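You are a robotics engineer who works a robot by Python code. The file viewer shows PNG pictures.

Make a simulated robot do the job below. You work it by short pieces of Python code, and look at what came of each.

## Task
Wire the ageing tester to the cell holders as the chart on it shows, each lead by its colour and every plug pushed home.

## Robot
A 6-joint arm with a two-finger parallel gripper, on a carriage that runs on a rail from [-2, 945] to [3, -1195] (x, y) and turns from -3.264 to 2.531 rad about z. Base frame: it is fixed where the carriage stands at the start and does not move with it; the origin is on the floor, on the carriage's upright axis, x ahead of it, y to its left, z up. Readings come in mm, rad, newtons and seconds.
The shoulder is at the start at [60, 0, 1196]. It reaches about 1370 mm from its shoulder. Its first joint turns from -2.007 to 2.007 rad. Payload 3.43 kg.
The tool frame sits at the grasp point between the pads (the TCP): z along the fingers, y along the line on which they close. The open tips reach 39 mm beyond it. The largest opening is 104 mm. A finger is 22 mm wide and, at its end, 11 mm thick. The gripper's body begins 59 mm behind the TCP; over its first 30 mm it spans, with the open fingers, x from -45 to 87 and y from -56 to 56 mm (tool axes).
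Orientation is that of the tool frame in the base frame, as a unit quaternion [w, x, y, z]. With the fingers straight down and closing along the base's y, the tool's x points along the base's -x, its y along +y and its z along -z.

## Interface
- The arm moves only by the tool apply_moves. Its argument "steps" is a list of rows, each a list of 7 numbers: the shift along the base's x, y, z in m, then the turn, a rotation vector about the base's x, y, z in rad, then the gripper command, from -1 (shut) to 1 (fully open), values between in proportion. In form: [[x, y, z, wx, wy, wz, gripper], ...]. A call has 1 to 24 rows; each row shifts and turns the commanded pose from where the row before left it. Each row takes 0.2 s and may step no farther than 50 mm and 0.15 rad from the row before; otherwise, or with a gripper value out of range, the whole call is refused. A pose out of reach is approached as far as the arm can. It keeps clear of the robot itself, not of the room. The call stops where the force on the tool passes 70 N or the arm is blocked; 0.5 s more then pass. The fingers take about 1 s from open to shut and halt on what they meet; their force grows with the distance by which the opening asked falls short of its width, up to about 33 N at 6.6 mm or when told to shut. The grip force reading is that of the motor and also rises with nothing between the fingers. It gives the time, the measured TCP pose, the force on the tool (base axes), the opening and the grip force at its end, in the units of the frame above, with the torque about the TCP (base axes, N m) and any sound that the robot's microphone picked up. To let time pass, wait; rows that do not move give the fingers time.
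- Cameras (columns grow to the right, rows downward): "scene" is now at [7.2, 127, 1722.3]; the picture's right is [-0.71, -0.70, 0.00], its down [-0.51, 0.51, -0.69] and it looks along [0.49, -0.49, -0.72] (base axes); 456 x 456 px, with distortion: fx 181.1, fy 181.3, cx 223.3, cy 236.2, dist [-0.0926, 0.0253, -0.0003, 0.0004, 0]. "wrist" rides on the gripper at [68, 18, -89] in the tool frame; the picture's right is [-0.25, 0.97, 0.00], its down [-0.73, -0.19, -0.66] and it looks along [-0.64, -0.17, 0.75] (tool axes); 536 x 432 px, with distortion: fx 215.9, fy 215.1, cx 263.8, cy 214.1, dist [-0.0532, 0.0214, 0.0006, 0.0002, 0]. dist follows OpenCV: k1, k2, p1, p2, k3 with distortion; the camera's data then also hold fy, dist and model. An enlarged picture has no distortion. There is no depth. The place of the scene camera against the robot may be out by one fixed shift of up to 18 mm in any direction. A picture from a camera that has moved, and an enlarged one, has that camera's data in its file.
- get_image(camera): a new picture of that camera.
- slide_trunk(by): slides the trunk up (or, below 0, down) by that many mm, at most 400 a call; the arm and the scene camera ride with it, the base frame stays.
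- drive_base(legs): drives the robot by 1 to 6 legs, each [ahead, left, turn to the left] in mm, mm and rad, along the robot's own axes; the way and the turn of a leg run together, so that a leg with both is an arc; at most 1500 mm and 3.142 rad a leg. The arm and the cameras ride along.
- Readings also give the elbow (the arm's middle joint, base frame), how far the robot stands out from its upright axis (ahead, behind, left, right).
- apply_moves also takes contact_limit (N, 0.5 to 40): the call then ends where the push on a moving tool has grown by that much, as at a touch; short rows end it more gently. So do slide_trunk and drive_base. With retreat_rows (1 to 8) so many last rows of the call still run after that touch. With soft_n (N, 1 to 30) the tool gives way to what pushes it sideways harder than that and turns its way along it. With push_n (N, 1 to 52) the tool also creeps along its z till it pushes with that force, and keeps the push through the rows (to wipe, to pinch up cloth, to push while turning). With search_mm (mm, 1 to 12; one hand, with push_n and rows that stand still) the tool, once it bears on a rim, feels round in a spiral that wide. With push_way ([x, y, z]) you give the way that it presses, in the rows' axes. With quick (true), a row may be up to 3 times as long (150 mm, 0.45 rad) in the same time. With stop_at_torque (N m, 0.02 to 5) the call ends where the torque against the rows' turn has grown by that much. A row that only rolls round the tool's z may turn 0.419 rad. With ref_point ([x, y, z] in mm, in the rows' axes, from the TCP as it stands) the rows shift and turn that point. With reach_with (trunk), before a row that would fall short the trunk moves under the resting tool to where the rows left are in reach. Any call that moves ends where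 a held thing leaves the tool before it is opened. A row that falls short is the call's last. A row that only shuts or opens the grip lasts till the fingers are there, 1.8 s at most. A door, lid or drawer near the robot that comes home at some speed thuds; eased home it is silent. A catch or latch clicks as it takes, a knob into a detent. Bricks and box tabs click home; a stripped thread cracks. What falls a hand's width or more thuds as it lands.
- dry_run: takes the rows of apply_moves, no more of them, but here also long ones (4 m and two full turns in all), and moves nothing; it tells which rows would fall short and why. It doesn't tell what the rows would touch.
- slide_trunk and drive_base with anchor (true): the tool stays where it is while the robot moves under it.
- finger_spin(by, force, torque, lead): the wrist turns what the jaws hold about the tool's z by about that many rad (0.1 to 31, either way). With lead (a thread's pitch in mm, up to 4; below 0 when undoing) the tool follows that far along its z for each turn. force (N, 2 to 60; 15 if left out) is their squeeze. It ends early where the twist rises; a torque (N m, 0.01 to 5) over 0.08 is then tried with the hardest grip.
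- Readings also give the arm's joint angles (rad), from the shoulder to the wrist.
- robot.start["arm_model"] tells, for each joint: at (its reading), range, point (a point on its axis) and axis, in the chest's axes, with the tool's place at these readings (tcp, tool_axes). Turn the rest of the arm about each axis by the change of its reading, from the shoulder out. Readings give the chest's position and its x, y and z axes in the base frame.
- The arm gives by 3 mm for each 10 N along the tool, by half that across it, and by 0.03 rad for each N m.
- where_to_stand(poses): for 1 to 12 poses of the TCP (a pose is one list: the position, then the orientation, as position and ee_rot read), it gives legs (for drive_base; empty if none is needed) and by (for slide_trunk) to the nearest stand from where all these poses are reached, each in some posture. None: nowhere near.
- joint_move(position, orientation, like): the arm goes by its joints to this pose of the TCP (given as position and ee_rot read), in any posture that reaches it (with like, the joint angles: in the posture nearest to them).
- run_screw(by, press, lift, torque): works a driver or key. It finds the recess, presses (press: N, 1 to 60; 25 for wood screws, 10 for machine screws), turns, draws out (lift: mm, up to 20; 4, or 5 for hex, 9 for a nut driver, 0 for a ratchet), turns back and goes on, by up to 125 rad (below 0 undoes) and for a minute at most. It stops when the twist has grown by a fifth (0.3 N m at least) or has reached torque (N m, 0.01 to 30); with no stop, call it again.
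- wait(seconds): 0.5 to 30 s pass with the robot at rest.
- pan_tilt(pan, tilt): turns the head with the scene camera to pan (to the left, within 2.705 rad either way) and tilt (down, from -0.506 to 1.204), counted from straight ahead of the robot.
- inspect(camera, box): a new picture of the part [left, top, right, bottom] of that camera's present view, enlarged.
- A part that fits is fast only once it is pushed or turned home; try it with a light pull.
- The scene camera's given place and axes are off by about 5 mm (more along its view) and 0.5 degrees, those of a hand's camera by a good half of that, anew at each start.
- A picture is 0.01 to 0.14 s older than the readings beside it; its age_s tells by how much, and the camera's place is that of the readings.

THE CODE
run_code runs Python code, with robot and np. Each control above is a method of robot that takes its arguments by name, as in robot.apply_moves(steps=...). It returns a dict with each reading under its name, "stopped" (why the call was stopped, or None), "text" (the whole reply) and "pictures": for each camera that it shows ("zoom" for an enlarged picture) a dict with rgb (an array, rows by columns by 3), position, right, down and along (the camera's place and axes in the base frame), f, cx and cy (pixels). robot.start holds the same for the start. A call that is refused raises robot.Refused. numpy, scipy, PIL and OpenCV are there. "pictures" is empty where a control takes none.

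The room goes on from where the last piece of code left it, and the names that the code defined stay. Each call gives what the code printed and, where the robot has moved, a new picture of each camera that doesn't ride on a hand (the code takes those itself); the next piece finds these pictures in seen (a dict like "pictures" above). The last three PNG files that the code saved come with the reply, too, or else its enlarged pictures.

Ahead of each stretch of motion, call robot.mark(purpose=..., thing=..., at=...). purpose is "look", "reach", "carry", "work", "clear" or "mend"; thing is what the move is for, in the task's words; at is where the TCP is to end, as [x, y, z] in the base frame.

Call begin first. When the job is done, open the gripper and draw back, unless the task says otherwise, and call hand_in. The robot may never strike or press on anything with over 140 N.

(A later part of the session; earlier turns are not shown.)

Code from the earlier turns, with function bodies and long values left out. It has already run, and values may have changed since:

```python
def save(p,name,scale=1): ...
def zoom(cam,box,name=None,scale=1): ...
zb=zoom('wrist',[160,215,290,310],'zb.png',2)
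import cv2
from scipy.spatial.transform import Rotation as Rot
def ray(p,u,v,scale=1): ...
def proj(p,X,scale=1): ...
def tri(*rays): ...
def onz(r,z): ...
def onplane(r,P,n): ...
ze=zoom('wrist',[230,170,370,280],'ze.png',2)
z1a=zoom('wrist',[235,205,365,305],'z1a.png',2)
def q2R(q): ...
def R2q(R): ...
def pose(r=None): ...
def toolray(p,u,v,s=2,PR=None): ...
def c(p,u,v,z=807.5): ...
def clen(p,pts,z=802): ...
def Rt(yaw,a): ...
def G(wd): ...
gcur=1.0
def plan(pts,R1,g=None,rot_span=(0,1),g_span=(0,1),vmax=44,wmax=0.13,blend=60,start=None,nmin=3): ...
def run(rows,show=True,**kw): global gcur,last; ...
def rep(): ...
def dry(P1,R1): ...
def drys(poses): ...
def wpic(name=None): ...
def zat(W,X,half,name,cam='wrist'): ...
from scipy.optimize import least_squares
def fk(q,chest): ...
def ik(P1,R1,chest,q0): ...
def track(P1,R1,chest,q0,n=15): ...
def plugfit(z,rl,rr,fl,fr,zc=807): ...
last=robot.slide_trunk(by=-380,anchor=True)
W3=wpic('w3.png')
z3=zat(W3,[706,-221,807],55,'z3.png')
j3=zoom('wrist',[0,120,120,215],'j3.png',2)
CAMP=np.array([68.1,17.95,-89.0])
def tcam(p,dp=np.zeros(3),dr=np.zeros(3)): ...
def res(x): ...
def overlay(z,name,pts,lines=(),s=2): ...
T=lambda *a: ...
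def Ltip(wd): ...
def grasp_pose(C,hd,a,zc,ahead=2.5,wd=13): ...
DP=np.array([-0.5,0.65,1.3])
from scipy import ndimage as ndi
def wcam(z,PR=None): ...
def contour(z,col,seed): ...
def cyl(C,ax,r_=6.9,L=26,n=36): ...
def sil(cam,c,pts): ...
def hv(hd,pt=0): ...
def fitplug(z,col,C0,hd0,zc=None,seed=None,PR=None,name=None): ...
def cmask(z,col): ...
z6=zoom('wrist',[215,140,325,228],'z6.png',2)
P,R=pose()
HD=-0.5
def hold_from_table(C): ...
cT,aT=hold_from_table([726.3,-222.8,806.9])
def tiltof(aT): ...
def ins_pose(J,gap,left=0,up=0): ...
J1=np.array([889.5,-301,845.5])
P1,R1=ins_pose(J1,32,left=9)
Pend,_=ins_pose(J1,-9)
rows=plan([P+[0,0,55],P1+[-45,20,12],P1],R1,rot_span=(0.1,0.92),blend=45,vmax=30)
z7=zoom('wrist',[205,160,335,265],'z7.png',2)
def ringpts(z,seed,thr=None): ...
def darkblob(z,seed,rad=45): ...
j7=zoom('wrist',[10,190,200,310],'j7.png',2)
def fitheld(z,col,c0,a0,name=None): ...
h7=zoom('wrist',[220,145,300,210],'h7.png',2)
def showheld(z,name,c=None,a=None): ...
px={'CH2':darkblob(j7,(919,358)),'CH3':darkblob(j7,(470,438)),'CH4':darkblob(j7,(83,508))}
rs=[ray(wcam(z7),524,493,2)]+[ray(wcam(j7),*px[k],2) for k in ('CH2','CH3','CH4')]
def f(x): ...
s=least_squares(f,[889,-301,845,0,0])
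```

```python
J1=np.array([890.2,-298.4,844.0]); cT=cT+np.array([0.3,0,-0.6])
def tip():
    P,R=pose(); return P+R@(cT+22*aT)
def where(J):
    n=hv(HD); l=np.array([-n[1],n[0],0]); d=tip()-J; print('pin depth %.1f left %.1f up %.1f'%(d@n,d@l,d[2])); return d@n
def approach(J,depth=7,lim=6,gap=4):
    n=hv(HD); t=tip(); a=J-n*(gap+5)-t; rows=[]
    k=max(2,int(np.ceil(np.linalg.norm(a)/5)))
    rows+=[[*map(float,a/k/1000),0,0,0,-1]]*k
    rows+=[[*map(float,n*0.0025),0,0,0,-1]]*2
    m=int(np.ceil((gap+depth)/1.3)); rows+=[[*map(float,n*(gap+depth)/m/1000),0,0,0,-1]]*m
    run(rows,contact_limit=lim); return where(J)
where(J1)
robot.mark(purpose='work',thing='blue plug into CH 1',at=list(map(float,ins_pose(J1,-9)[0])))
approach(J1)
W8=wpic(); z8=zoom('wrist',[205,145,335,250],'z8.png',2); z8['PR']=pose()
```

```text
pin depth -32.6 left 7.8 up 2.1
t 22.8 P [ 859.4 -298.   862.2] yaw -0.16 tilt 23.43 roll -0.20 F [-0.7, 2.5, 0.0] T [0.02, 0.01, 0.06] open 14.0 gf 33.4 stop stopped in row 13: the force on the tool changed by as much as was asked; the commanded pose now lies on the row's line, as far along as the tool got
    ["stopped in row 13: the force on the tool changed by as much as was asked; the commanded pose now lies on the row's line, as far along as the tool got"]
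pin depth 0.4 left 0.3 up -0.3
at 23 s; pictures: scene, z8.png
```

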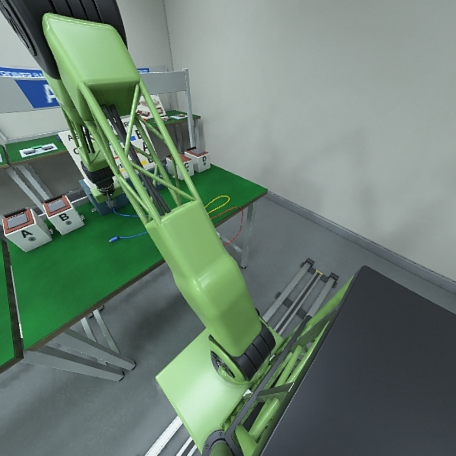

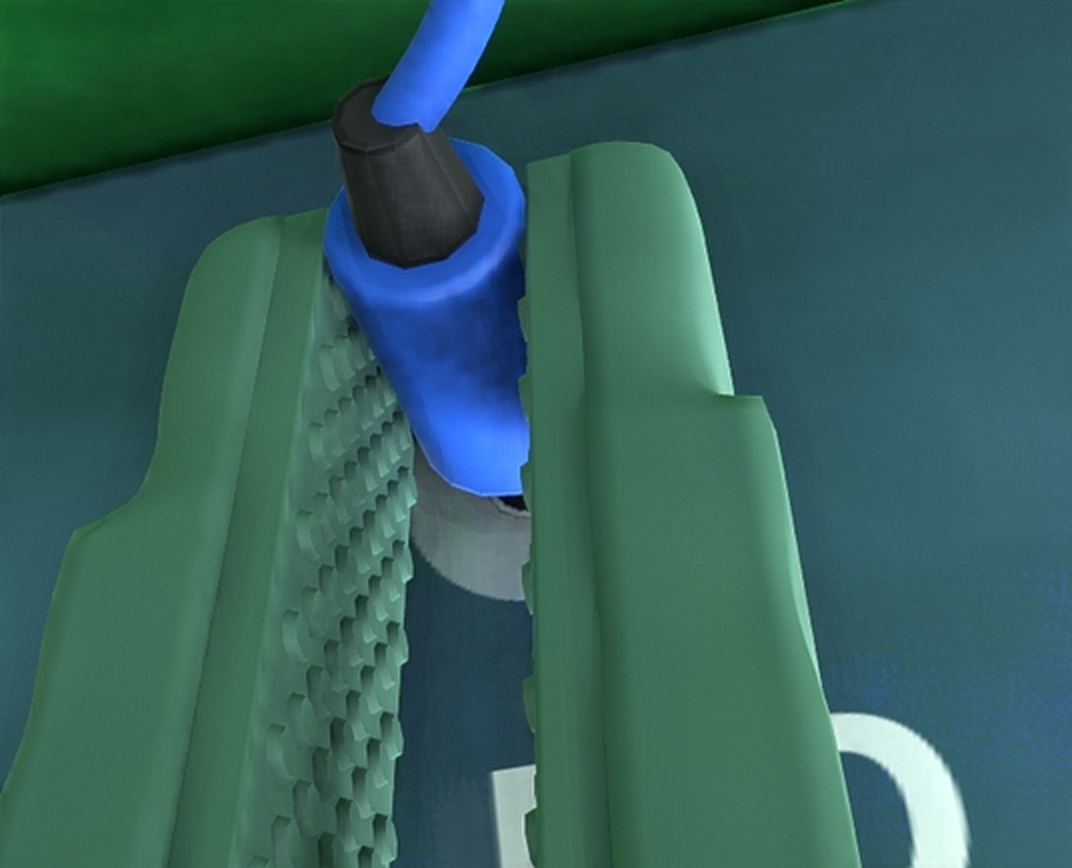

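```python
n=hv(HD); l=np.array([-n[1],n[0],0]); up=np.array([0,0,1.])
def onface(z,uv,J): 
    X=onplane(ray(wcam(z),*uv,2),J,n); return np.array([(X-J)@l,X[2]-J[2]])
def circ(pts,r=None):
    pts=np.array(pts); s=least_squares(lambda x:np.linalg.norm(pts-x[:2],axis=1)-(r or x[2]),[*pts.mean(0),r or 10]); return s.x
c2=circ([onface(j7,q,J1) for q in ((937,296),(982,343),(905,425),(861,377),(888,316),(955,405))]); print('CH2 ring',c2)
print('CH2 hole',circ([onface(j7,q,J1) for q in ((924,340),(937,354),(915,377),(902,363))]))
print('z7',circ([onface(z7,q,J1) for q in ((528,396),(490,402),(450,428),(421,500),(440,562),(480,591),(522,598))],c2[2]))
print('z8',circ([onface(z8,q,J1) for q in ((414,540),(440,573),(480,595),(521,600))],c2[2]), onface(z8,(497,498),J1),onface(z8,(522,510),J1))
print('tip',(tip()-J1)@l,(tip()-J1)[2])
```

```text
CH2 ring [-89.6   -0.81  11.3 ]
CH2 hole [-89.91  -0.96   3.22]
z7 [ 0.14  0.01 11.3 ]
z8 [-0.16  0.19 11.3 ] [-3.39  1.53] [-1.41  3.11]
tip 0.2523251195549976 -0.2896387987476601
at 23 s; pictures: none, as the robot has not moved
```

```python
rows=[[*map(float,(n*1.3+l*0.3)/1000),0,0,0,-1]]*2+[[*map(float,n*0.0013),0,0,0,-1]]*8
run(rows,contact_limit=18); where(J1)
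W9=wpic(); z9=zoom('wrist',[205,145,335,250],'z9.png',2); z9['PR']=pose()
```

```text
t 25.0 P [ 867.6 -297.8  863.7] yaw -0.02 tilt 22.73 roll -0.11 F [-10.1, 3.6, -1.7] T [0.05, 0.23, 0.04] open 14.0 gf 33.1 stop None
    ['heard: snap']
pin depth 8.4 left 0.6 up 0.8
at 25 s; pictures: scene, z9.png
```

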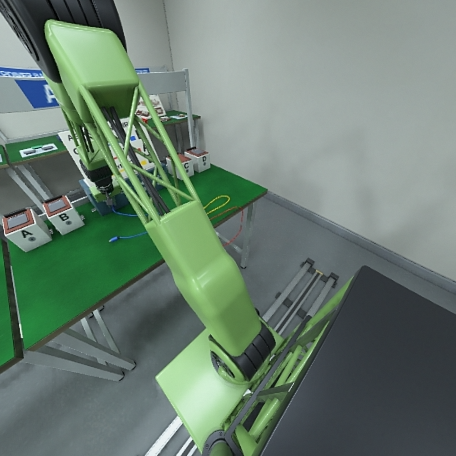

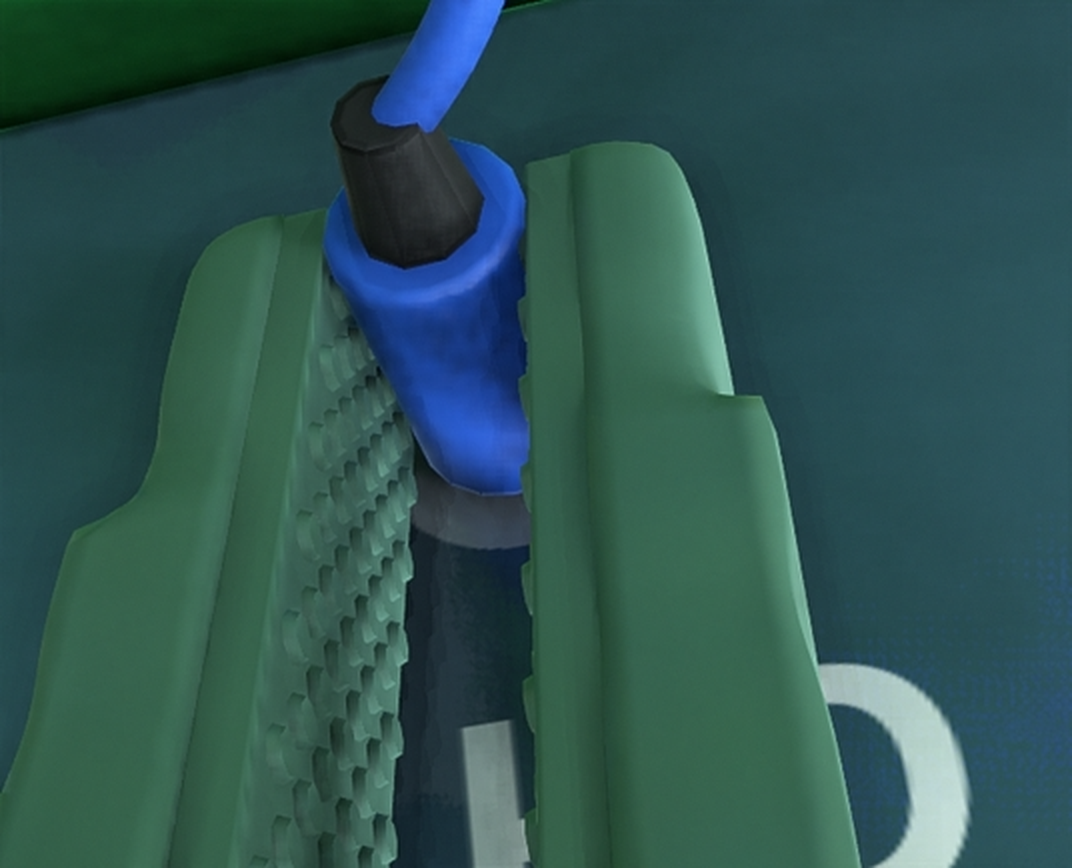

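```python
robot.mark(purpose='work',thing='blue plug in CH 1, light pull',at=list(map(float,pose()[0])))
run([[*map(float,(-n*2.1+l*0.15)/1000),0,0,0,-1]]*3+[[0,0,0,0,0,0,-1]]*2); where(J1)
W10=wpic(); z10=zoom('wrist',[205,145,335,250],'z10.png',2); z10['PR']=pose()
```

```text
t 26.0 P [ 867.1 -297.7  863.3] yaw -0.14 tilt 23.54 roll -0.09 F [8.0, 0.3, -0.7] T [0.01, -0.1, 0.03] open 14.0 gf 32.9 stop None
    ['mean force: [8.58, 0.27, -0.57]']
pin depth 8.2 left 0.7 up 0.9
at 26 s; pictures: scene, z10.png
```

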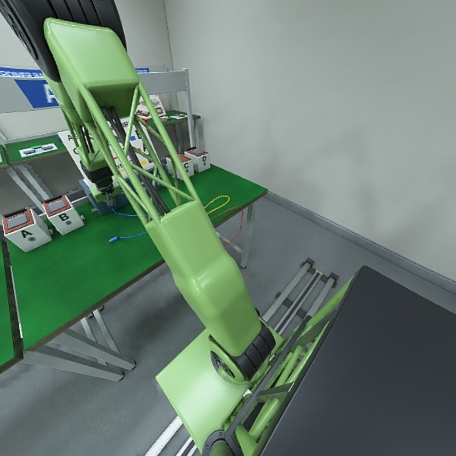

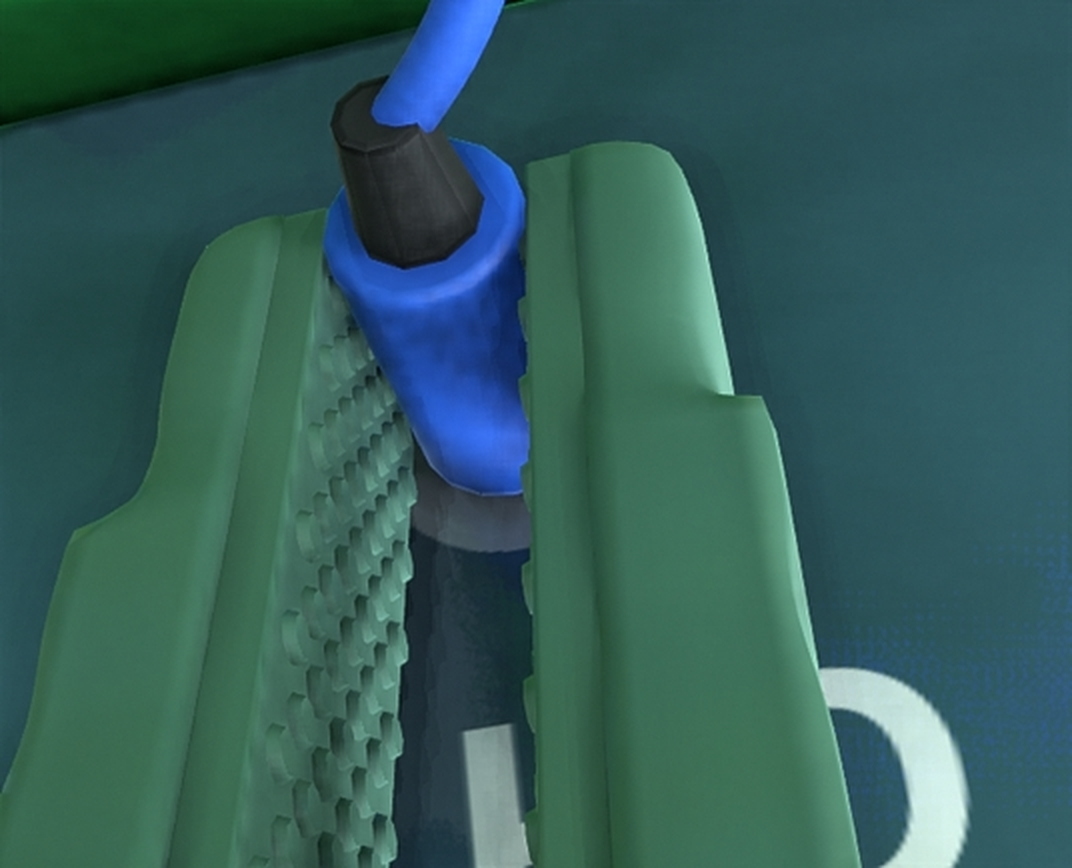

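```python
S=robot.get_image(camera='scene')['pictures']['scene']
s10=zat(S,[720,-260,807],38,'s10.png','scene')
```

```text
at 26 s; pictures: s10.png
```

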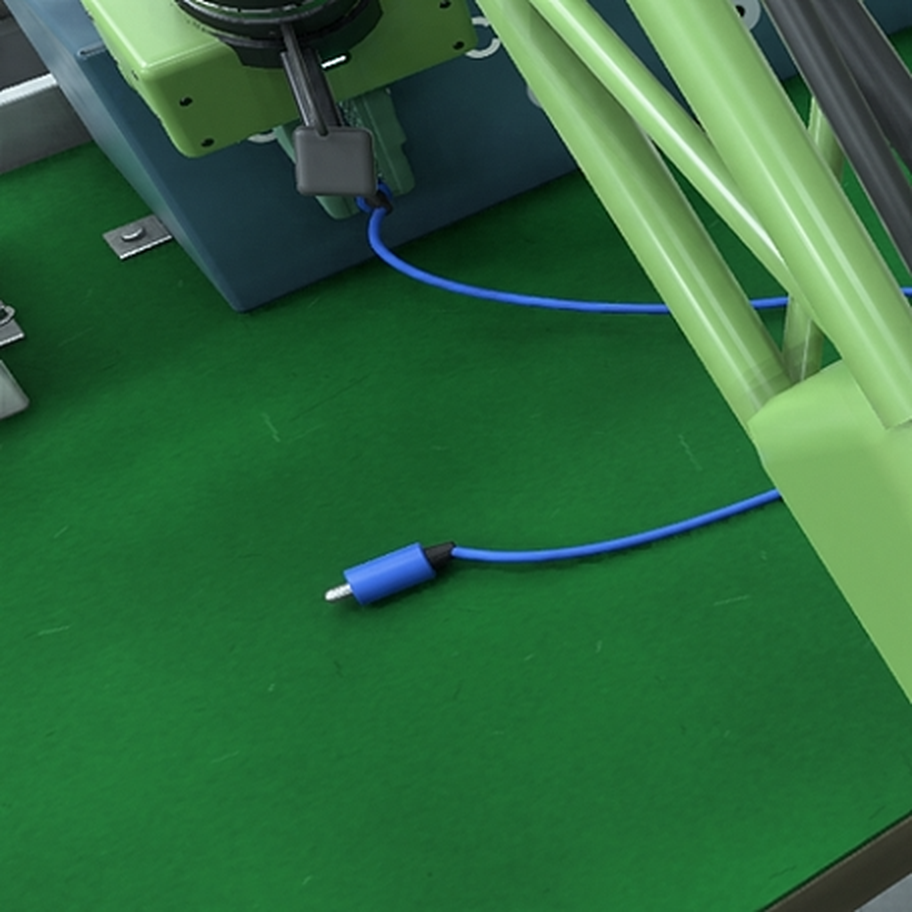

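```python
print(onz(ray(s10,389,573,2),807))
Cbn,hbn=fitplug(z3,'b',[686.3,-216,807],80.4,zc=807)
def release(back=2.8):
    robot.mark(purpose='clear',thing='plug seated, let go',at=list(map(float,pose()[0]+[-20,0,40])))
    run([[*map(float,n*back/1000),0,0,0,-1],[0,0,0,0,0,0,G(23)]])
release(3.2)
Pg,Rg=grasp_pose(Cbn,hbn,23,802.3)
P,R=pose()
robot.mark(purpose='reach',thing='blue lead, second plug',at=list(map(float,Pg)))
rows=plan([P+[-22,0,45],Pg+[25,-20,75],Pg+[0,0,24]],Rg,g=G(21),rot_span=(0.2,0.9),g_span=(0.5,0.5001),blend=45,vmax=32)
for r_ in rows: r_[6]=G(23)
print(len(rows),robot.dry_run(steps=rows)['text'])
run(rows)
W11=wpic('w11.png'); z11=zat(W11,Cbn,55,'z11.png')
fitplug(z11,'b',Cbn,hbn); fitplug(z11,'b',Cbn,hbn,zc=807)
```

```text
[ 685.45 -210.03  807.  ]
plug [ 685.71 -215.9   807.     80.51] med res 1.45 n 256
t 26.7 P [ 867.1 -297.7  863.6] yaw -0.02 tilt 23.07 roll -0.11 F [1.0, -0.1, 0.6] T [-0.02, 0.0, -0.01] open 23.2 gf 0.1 stop None
15 every row is in reach
t 30.2 P [ 689.3 -224.   850.4] yaw 80.44 tilt 22.94 roll -0.21 F [-0.1, 0.9, -0.5] T [-0.01, 0.03, 0.03] open 23.2 gf 0.0 stop None
plug [ 687.98 -216.92  807.37   79.4 ] med res 1.41 n 291
plug [ 688.1  -216.57  807.     79.43] med res 1.6 n 291
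at 30 s; pictures: scene, w11.png, z11.png
```

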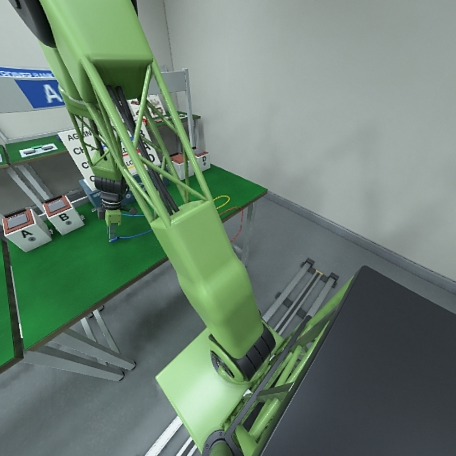

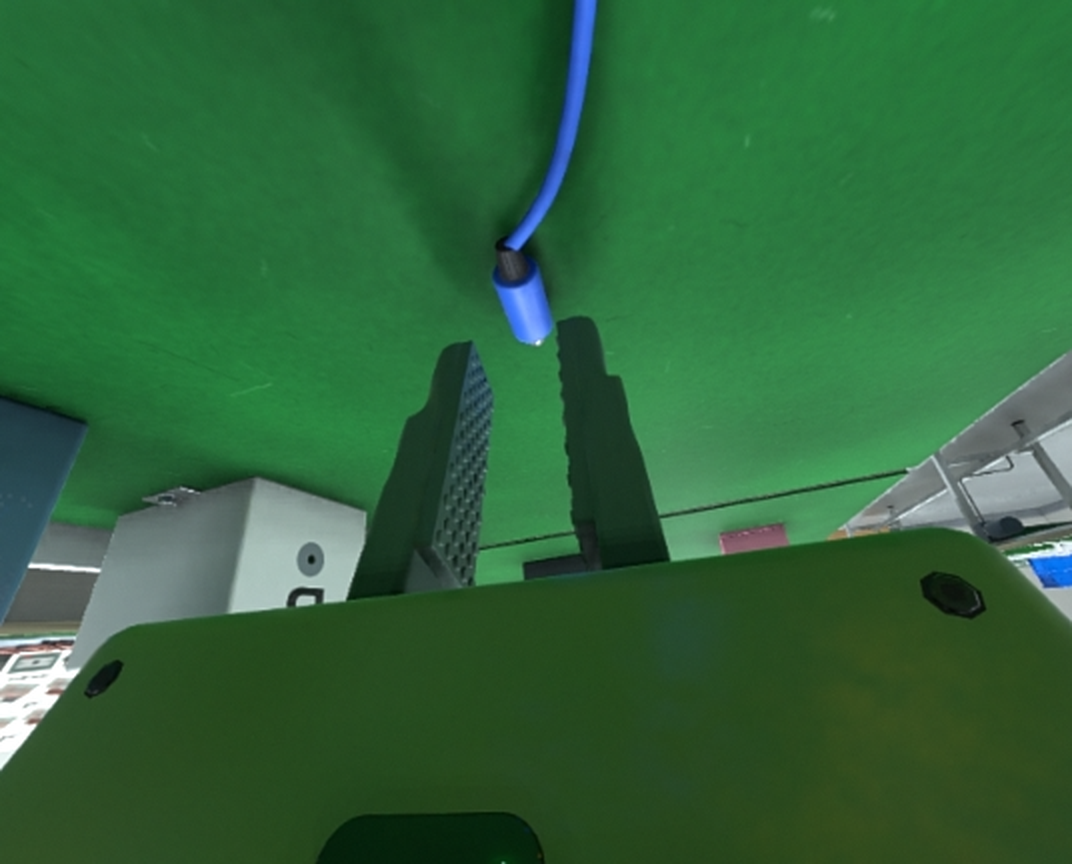

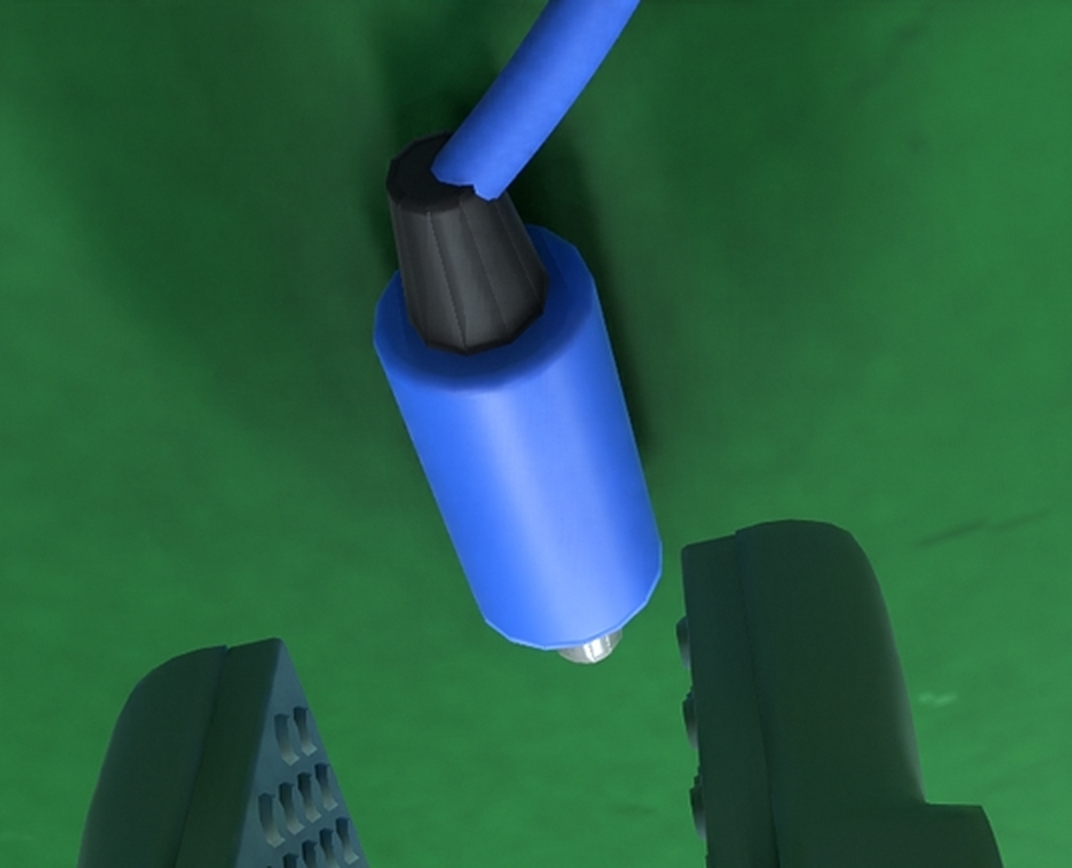

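```python
r=robot.get_image(camera='wrist'); print(r.get('position'),r.get('ee_rot'), r['pictures']['wrist']['position']-pose()[1]@CAMP)
def descend(C,hd,a,zc=802.6,ahead=2.5,lim=2.5):
    Pg,Rg=grasp_pose(C,hd,a,zc,ahead); P,R=pose(); d=Pg-P; rv=Rot.from_matrix(Rg@R.T).as_rotvec()
    h=-d[2]-4; k=max(2,int(np.ceil((h-6)/5)))
    rows=[[float(d[0]/k/1000),float(d[1]/k/1000),float(-(h-6)/k/1000),*map(float,rv/k),gcur]]*k+[[0,0,-0.003,0,0,0,gcur]]*2+[[0,0,-0.004/3,0,0,0,gcur]]*3
    print('aim',Pg); run(rows,contact_limit=lim)
def hpic(name,box=(215,140,325,228)):
    z=zoom('wrist',box,name,2); z['PR']=pose(); return z
Cbn=np.array([688.1,-216.7,807]); hbn=79.5
descend(Cbn,hbn,23,zc=802.9)
z12=hpic('z12.png'); C12,h12=fitplug(z12,'b',Cbn,hbn); P,R=pose(); print('in tool',R.T@(C12-P),R.T@(Cbn-P))
```

```text
None None [ 687.69 -223.17  849.75]
aim [ 686.56 -224.99  826.18]
t 32.4 P [ 684.1 -225.7  827.9] yaw 79.62 tilt 23.32 roll 0.24 F [-1.0, 0.5, 1.1] T [0.01, 0.02, 0.03] open 23.2 gf 0.1 stop stopped in row 8: the force on the tool changed by as much as was asked; the commanded pose now lies on the row's line, as far along as the tool got
    ["stopped in row 8: the force on the tool changed by as much as was asked; the commanded pose now lies on the row's line, as far along as the tool got"]
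plug [ 687.31 -216.5   807.64   79.6 ] med res 1.48 n 263
in tool [-0.82 -1.58 22.41] [-0.52 -2.4  22.97]
at 32 s; pictures: scene, z12.png
```

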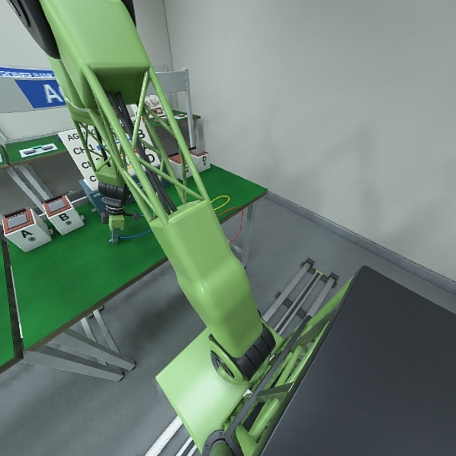

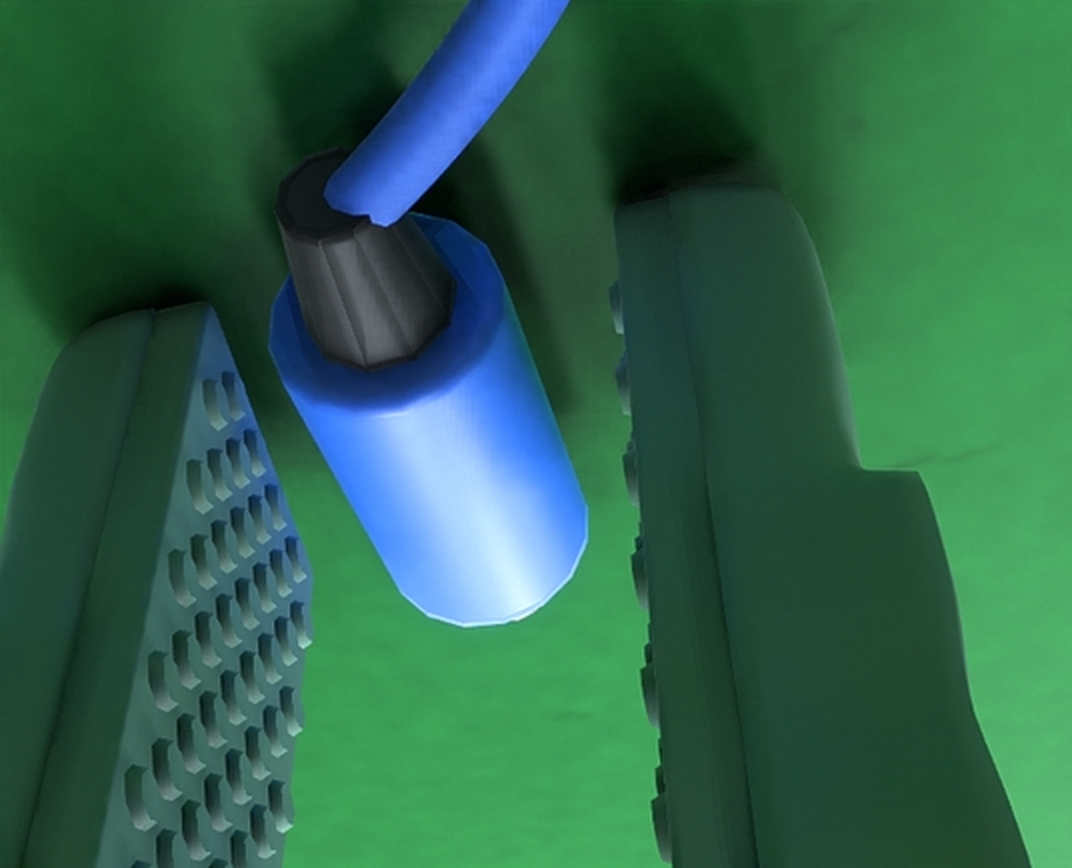

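```python
run([[0,0,0,0,0,0,-1]])
_,aT=hold_from_table(C12); cT=np.array([-0.85,0,22.1]); print(tiltof(aT))
h12=hpic(None); showheld(h12,'h12o.png')
JB=np.array([892,-104,844.5])
P,R=pose(); P1,R1=ins_pose(JB,32,left=15)
robot.mark(purpose='carry',thing='blue lead, second plug to holder B',at=list(map(float,ins_pose(JB,-9)[0])))
rows=plan([P+[0,8,55],P1+[-65,-5,18],P1],R1,rot_span=(0.1,0.92),blend=45,vmax=32)
print(len(rows),robot.dry_run(steps=rows)['text'])
assert 12<last['opening']<15
run(rows+[[0,0,0,0,0,0,-1]])
W13=wpic('w13.png'); z13=hpic('z13.png',(205,160,335,265))
```

```text
t 33.2 P [ 684.  -225.6  827.9] yaw 79.62 tilt 23.32 roll 0.24 F [1.0, -0.8, 0.0] T [-0.02, -0.01, 0.0] open 13.8 gf 32.8 stop None
    ['mean force: [-0.05, -0.1, -0.15]']
23.31585870589755
14 would fall short: row 9, 10, 11, 12, 13 (row 9: the arm would meet the robot's body; short by 15.0 mm and 0.122 rad; the last pose is in reach with the trunk moved by 100.0 mm; with reach_with the robot looks for a place from which the rows are in reach)
t 35.2 P [ 736.  -133.4  880.8] yaw 33.23 tilt 23.03 roll 0.11 F [-0.6, 0.1, -0.5] T [0.02, 0.0, -0.03] open 13.8 gf 32.9 stop None
    ["out of reach, approached as far as the arm can: row 9 (row 9: the arm would meet the robot's body; short by 16.0 mm and 0.122 rad)"]
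at 35 s; pictures: scene, h12o.png, w13.png, z13.png
```

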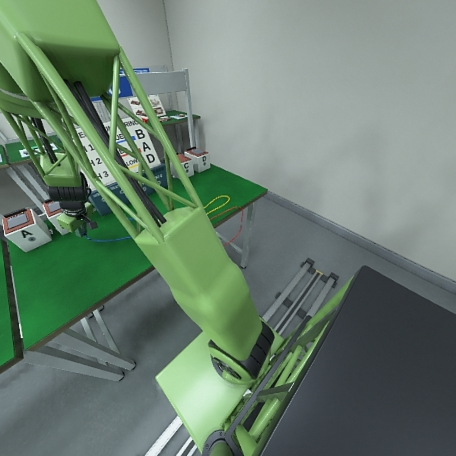

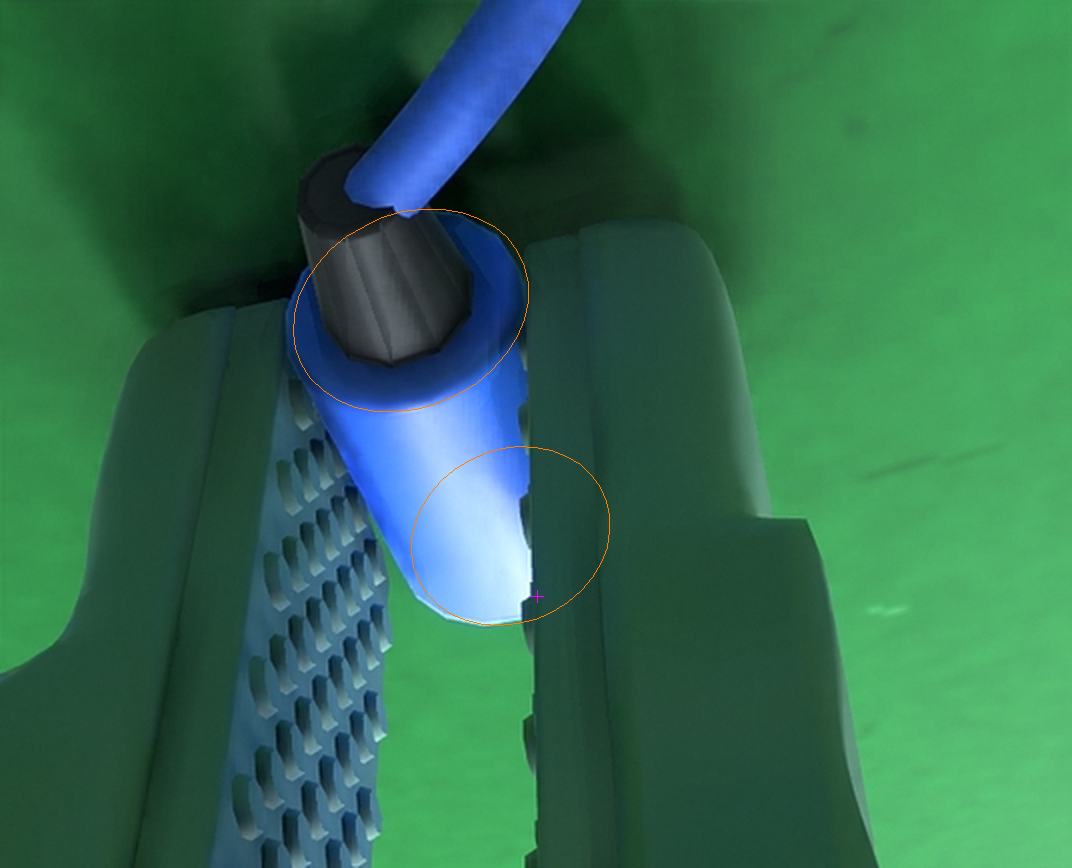

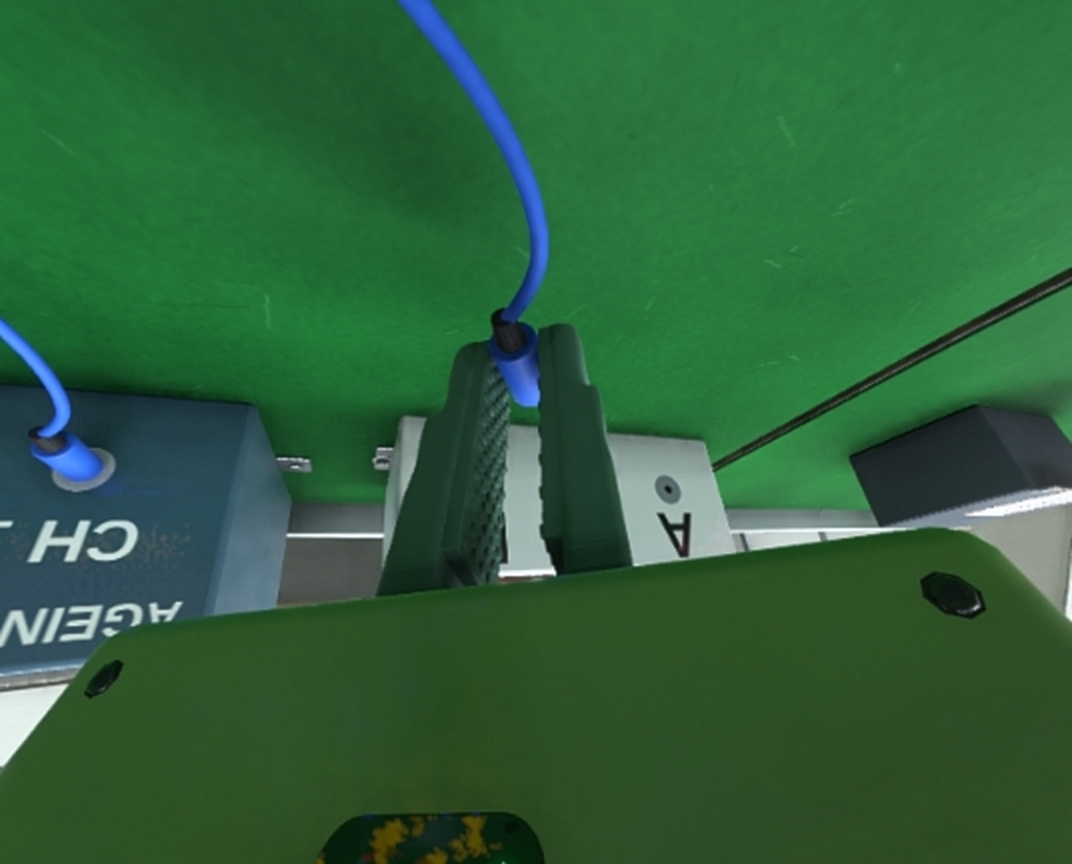

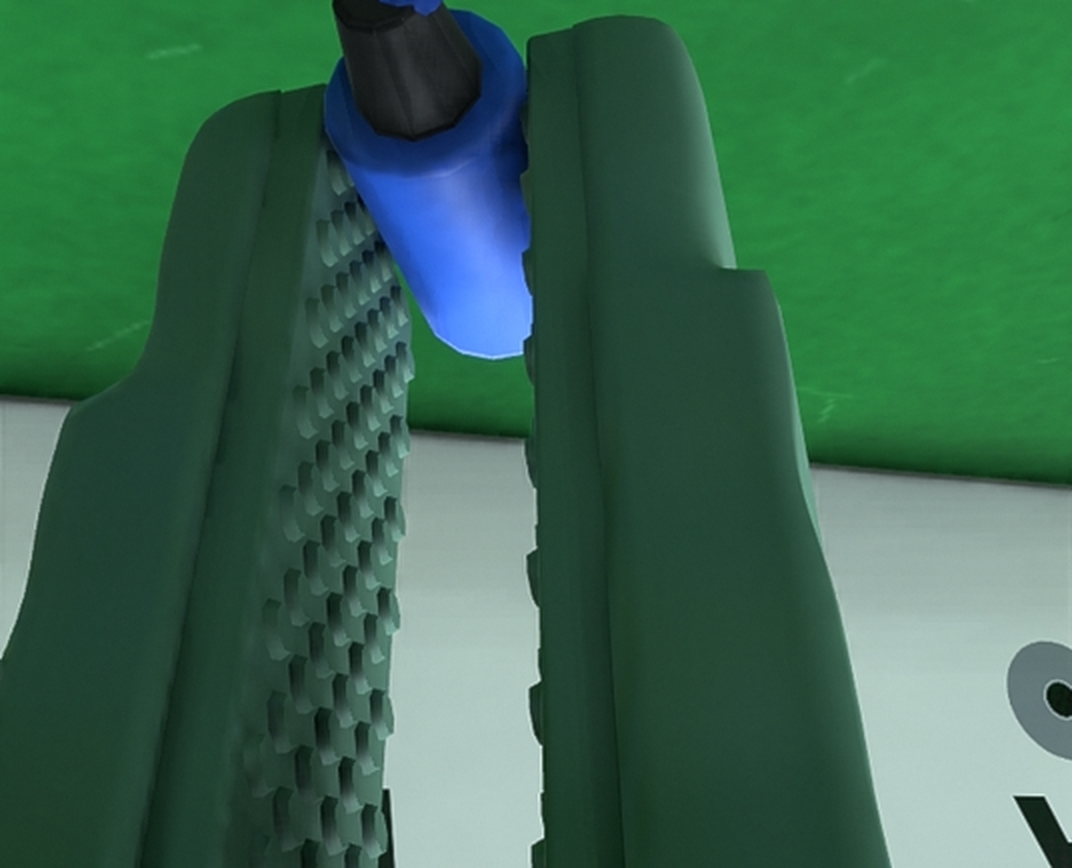

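```python
print(last['joint angles'],last['chest position'])
def drys(poses):
    P,R=pose(); rows=[]
    for P1,R1 in poses:
        rv=Rot.from_matrix(R1@R.T).as_rotvec(); rows.append([*map(float,(np.array(P1)-P)/1000),*map(float,rv),gcur]); P=np.array(P1,float); R=R1
    return robot.dry_run(steps=rows)['text']
ch=np.array(last['chest position']); mid=([720,-300,900],Rt(0,23))
def lim(x,z,hd,a,sgn):
    lo,hi=0,500
    for _ in range(6):
        m=(lo+hi)/2
        if drys([mid,([x,ch[1],z],Rt(hd,a)),([x,ch[1]+sgn*m,z],Rt(hd,a))]).startswith('every'): lo=m
        else: hi=m
    return sgn*lo
for x,z,hd,a in ((868,865,0,23),(820,865,0,23),(760,900,20,23),(760,1000,20,15),(555,826,96,23),(515,826,96,23),(535,828,74,23),(497,828,75,10),(535,950,74,23),(497,950,75,10)):
    print(x,z,hd,a,drys([mid,([x,ch[1],z],Rt(hd,a))])[:90],lim(x,z,hd,a,1),lim(x,z,hd,a,-1))
```

```text
[-0.202, 0.412, 0.0, 2.124, 0.579, 0.274, -0.918] [1.5, -301.2, 818.4]
868 865 0 23 every row is in reach 140.625 -156.25
820 865 0 23 every row is in reach 132.8125 -140.625
760 900 20 23 every row is in reach 148.4375 -101.5625
760 1000 20 15 every row is in reach 148.4375 -117.1875
555 826 96 23 every row is in reach 187.5 -23.4375
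515 826 96 23 every row is in reach 179.6875 -15.625
535 828 74 23 every row is in reach 171.875 -15.625
497 828 75 10 every row is in reach 125.0 -54.6875
535 950 74 23 every row is in reach 171.875 -15.625
497 950 75 10 every row is in reach 125.0 -54.6875
at 35 s; pictures: scene
```

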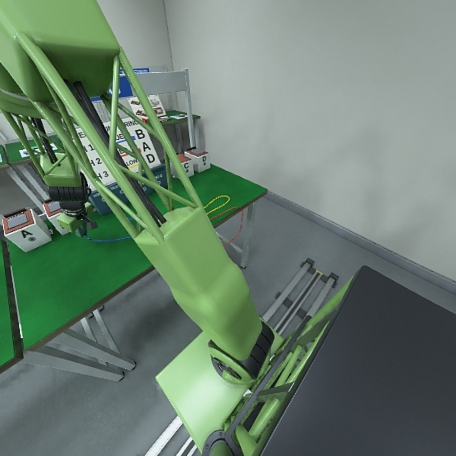

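```python
jA13=zoom('wrist',[300,215,370,272],None); jA13['PR']=pose()
robot.mark(purpose='carry',thing='blue lead, second plug to holder B',at=list(map(float,ins_pose(JB,-9)[0])))
last=robot.drive_base(legs=[[0,115,0]],anchor=True); rep()
def go(rows,**kw):
    for i in range(0,1):
        t=robot.dry_run(steps=rows[:24])['text']
        if not t.startswith('every'): raise RuntimeError(t)
    return run(rows,**kw)
P1,R1=ins_pose(JB,32,left=15)
rows=plan([P1+[-40,-8,6],P1],R1,rot_span=(0,0.9),blend=45,vmax=28)
go(rows+[[0,0,0,0,0,0,-1]])
W14=wpic('w14.png'); z14=hpic('z14.png',(205,160,335,265))
```

```text
t 38.0 P [ 736.  -132.9  881. ] yaw 33.45 tilt 22.91 roll 0.10 F [-0.1, 0.5, -0.9] T [-0.01, -0.01, -0.03] open 13.8 gf 33.0 stop None
t 40.0 P [830.4 -91.9 866.7] yaw -0.45 tilt 23.54 roll 0.09 F [0.0, -0.2, -0.3] T [-0.06, -0.02, 0.03] open 13.8 gf 33.1 stop None
at 40 s; pictures: scene, w14.png, z14.png
```

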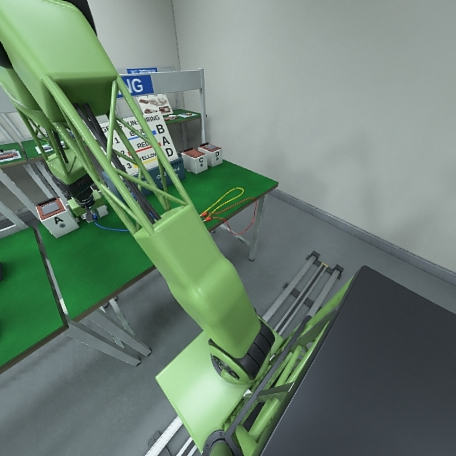

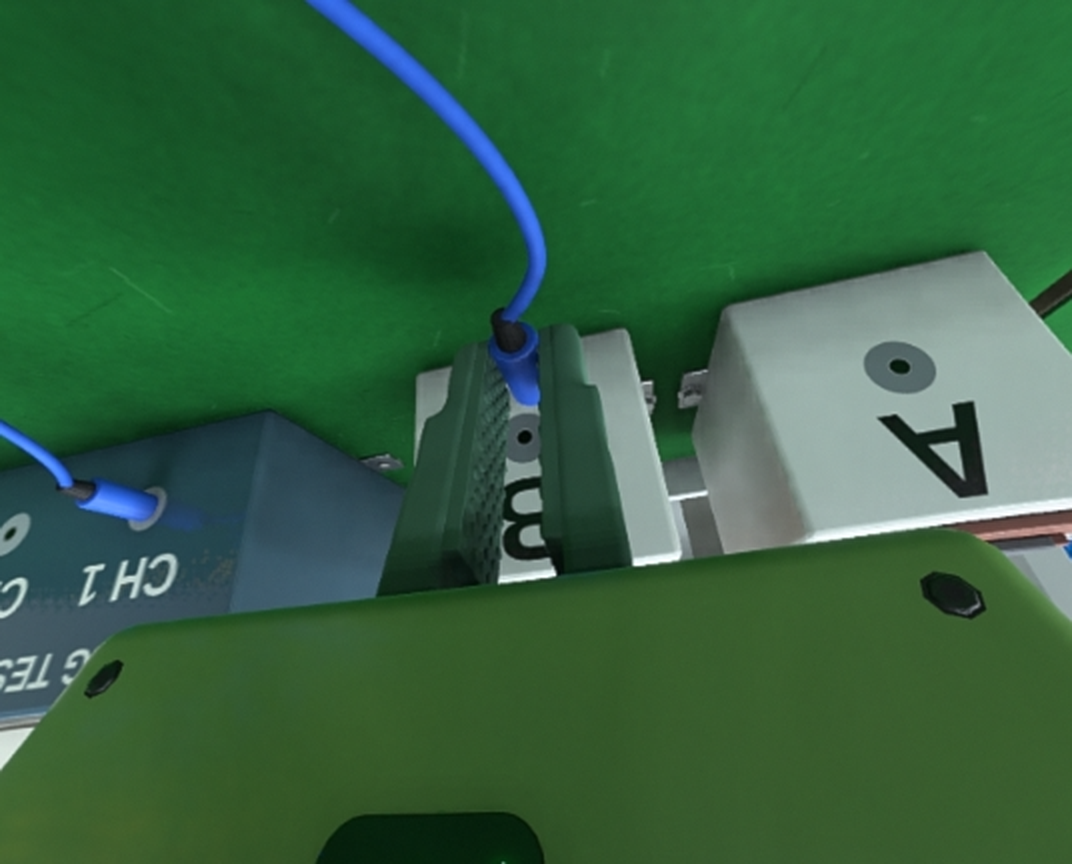

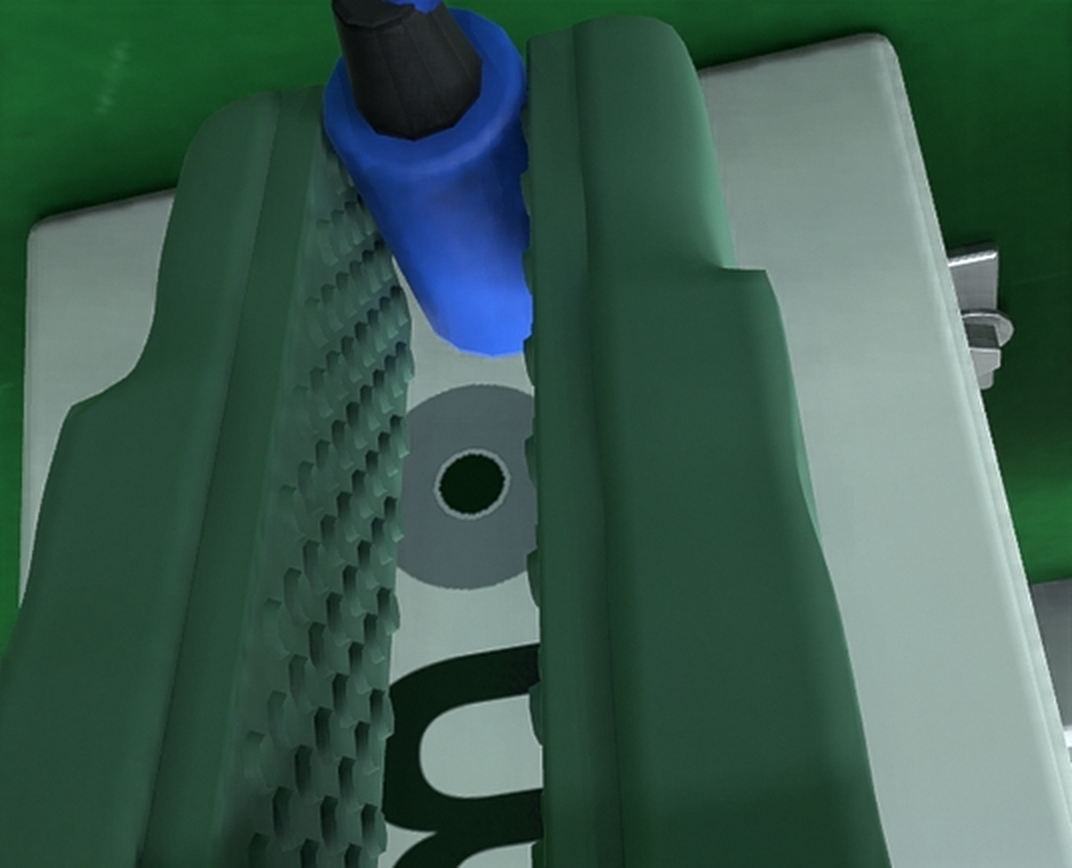

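```python
jA14=zoom('wrist',[410,155,490,220],None); jA14['PR']=pose()
uvB=darkblob(z14,(471,484),60); uvA=darkblob(jA14,proj(jA14,onplane(ray(W14,900,366,2),JB,n),2)[0],90); print(uvB,uvA)
rB=ray(wcam(z14),*uvB,2); rA=ray(wcam(jA14),*uvA,2)
for x in (889,892,895):
    J=np.array([x,-104,844.]); b=onplane(rB,J,n); a=onplane(rA,J,n)
    print(x,b,a,'AB',np.linalg.norm(a-b).round(1),'ring',circ([onface(z14,q,b) for q in ((408,414),(445,392),(487,384),(530,394),(399,567),(430,584),(468,590),(525,573))]),'foot',onplane(ray(wcam(z14),780,52,2),J,n)[2].round(1),onplane(ray(wcam(z14),120,204,2),J,n)[2].round(1))
print('tester foot in z7',onplane(ray(wcam(z7),900,58,2),J1,n)[2],onplane(ray(wcam(z7),100,232,2),J1,n)[2])
print(tri(rB,ray(ze,522,467,2)),tri(rB,ray(W11,310,559,2)),tri(rA,ray(ze,818,391,2)),tri(rA,ray(W13,668,489,2)))
print('pic pose',z14['position']-pose()[1]@CAMP,pose()[0])
```

```text
(np.float64(471.4909155682223), np.float64(483.57641610260066)) (np.float64(536.746700365066), np.float64(380.5688477019564))
889 [ 888.99 -104.7   846.42] [890.22  35.43 847.54] AB 140.1 ring [ 0.24  0.16 11.04] foot 803.6 803.6
892 [ 891.99 -105.31  845.  ] [893.23  37.51 846.14] AB 142.8 ring [ 0.24  0.16 11.25] foot 801.4 801.3
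895 [ 894.98 -105.93  843.58] [896.25  39.59 844.75] AB 145.5 ring [ 0.25  0.16 11.47] foot 799.1 799.1
tester foot in z7 801.4903093829682 801.0236892430679
(array([ 890.11, -105.27,  845.82]), [0.34, 0.34]) (array([ 892.75, -105.41,  843.96]), [0.63, 0.63]) (array([889.5 ,  34.69, 848.11]), [0.26, 0.26]) (array([895.7 ,  39.25, 844.95]), [0.05, 0.05])
pic pose [829.64 -90.83 865.48] [830.4 -91.9 866.7]
at 40 s; pictures: 263_zoom.png
```

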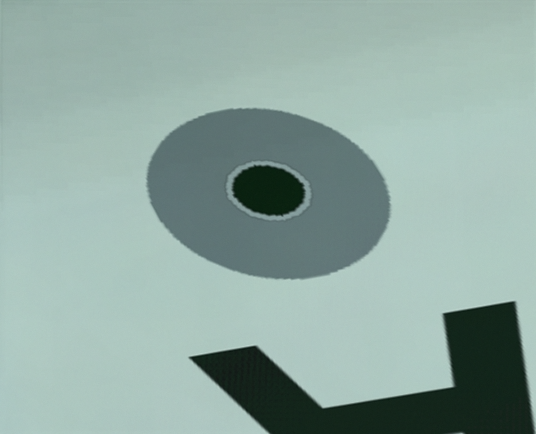

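```python
JB=onplane(rB,[891,-105,0],n)+l*0.6; print(JB)
robot.mark(purpose='work',thing='blue plug into holder B',at=list(map(float,ins_pose(JB,-9)[0])))
approach(JB,depth=12.3,lim=16)
z15=hpic('z15.png',(205,145,335,250))
```

```text
[ 891.   -104.51  845.47]
t 44.4 P [ 868.8 -102.7  865.5] yaw -0.45 tilt 23.07 roll 0.09 F [-8.7, 0.5, 1.3] T [0.02, 0.19, 0.0] open 13.8 gf 32.9 stop None
    ['heard: snap']
pin depth 9.2 left 1.7 up -0.1
at 44 s; pictures: scene, z15.png
```

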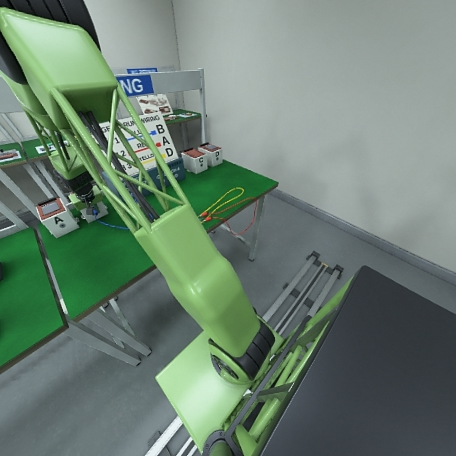

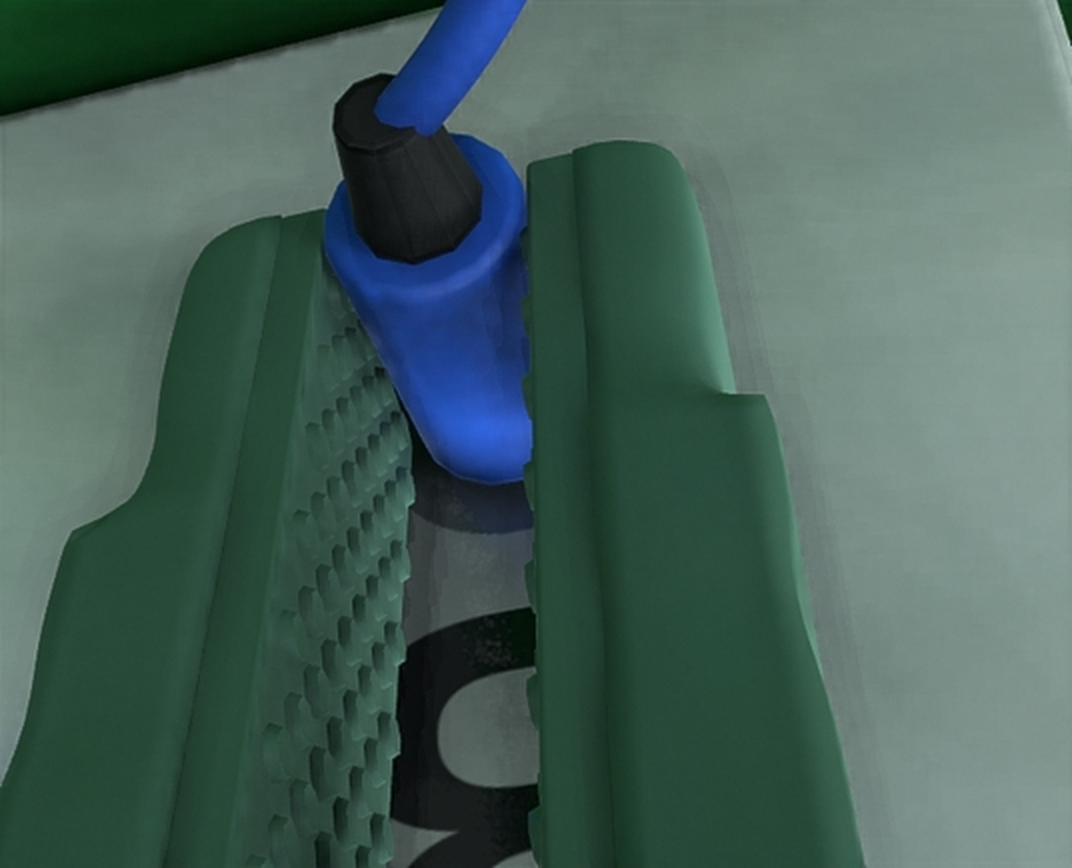

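```python
def pulltest(J,what,target=5):
    F=np.array(last['contact_force']); d=(target-F@n)*0.33
    robot.mark(purpose='work',thing=what+', light pull',at=list(map(float,pose()[0])))
    run([[*map(float,-n*d/3000),0,0,0,-1]]*3+[[0,0,0,0,0,0,-1]]*2); return where(J)
pulltest(JB,'blue plug in holder B')
S=robot.get_image(camera='scene')['pictures']['scene']
s15=zat(S,[560,-520,807],38,'s15.png','scene')
```

```text
t 45.5 P [ 868.6 -102.7  865.2] yaw -0.56 tilt 23.79 roll 0.12 F [4.7, -0.1, 2.8] T [-0.02, -0.14, 0.01] open 13.8 gf 32.9 stop None
    ['mean force: [5.65, 0.12, 2.48]']
pin depth 9.3 left 1.6 up 0.0
at 46 s; pictures: scene, s15.png
```

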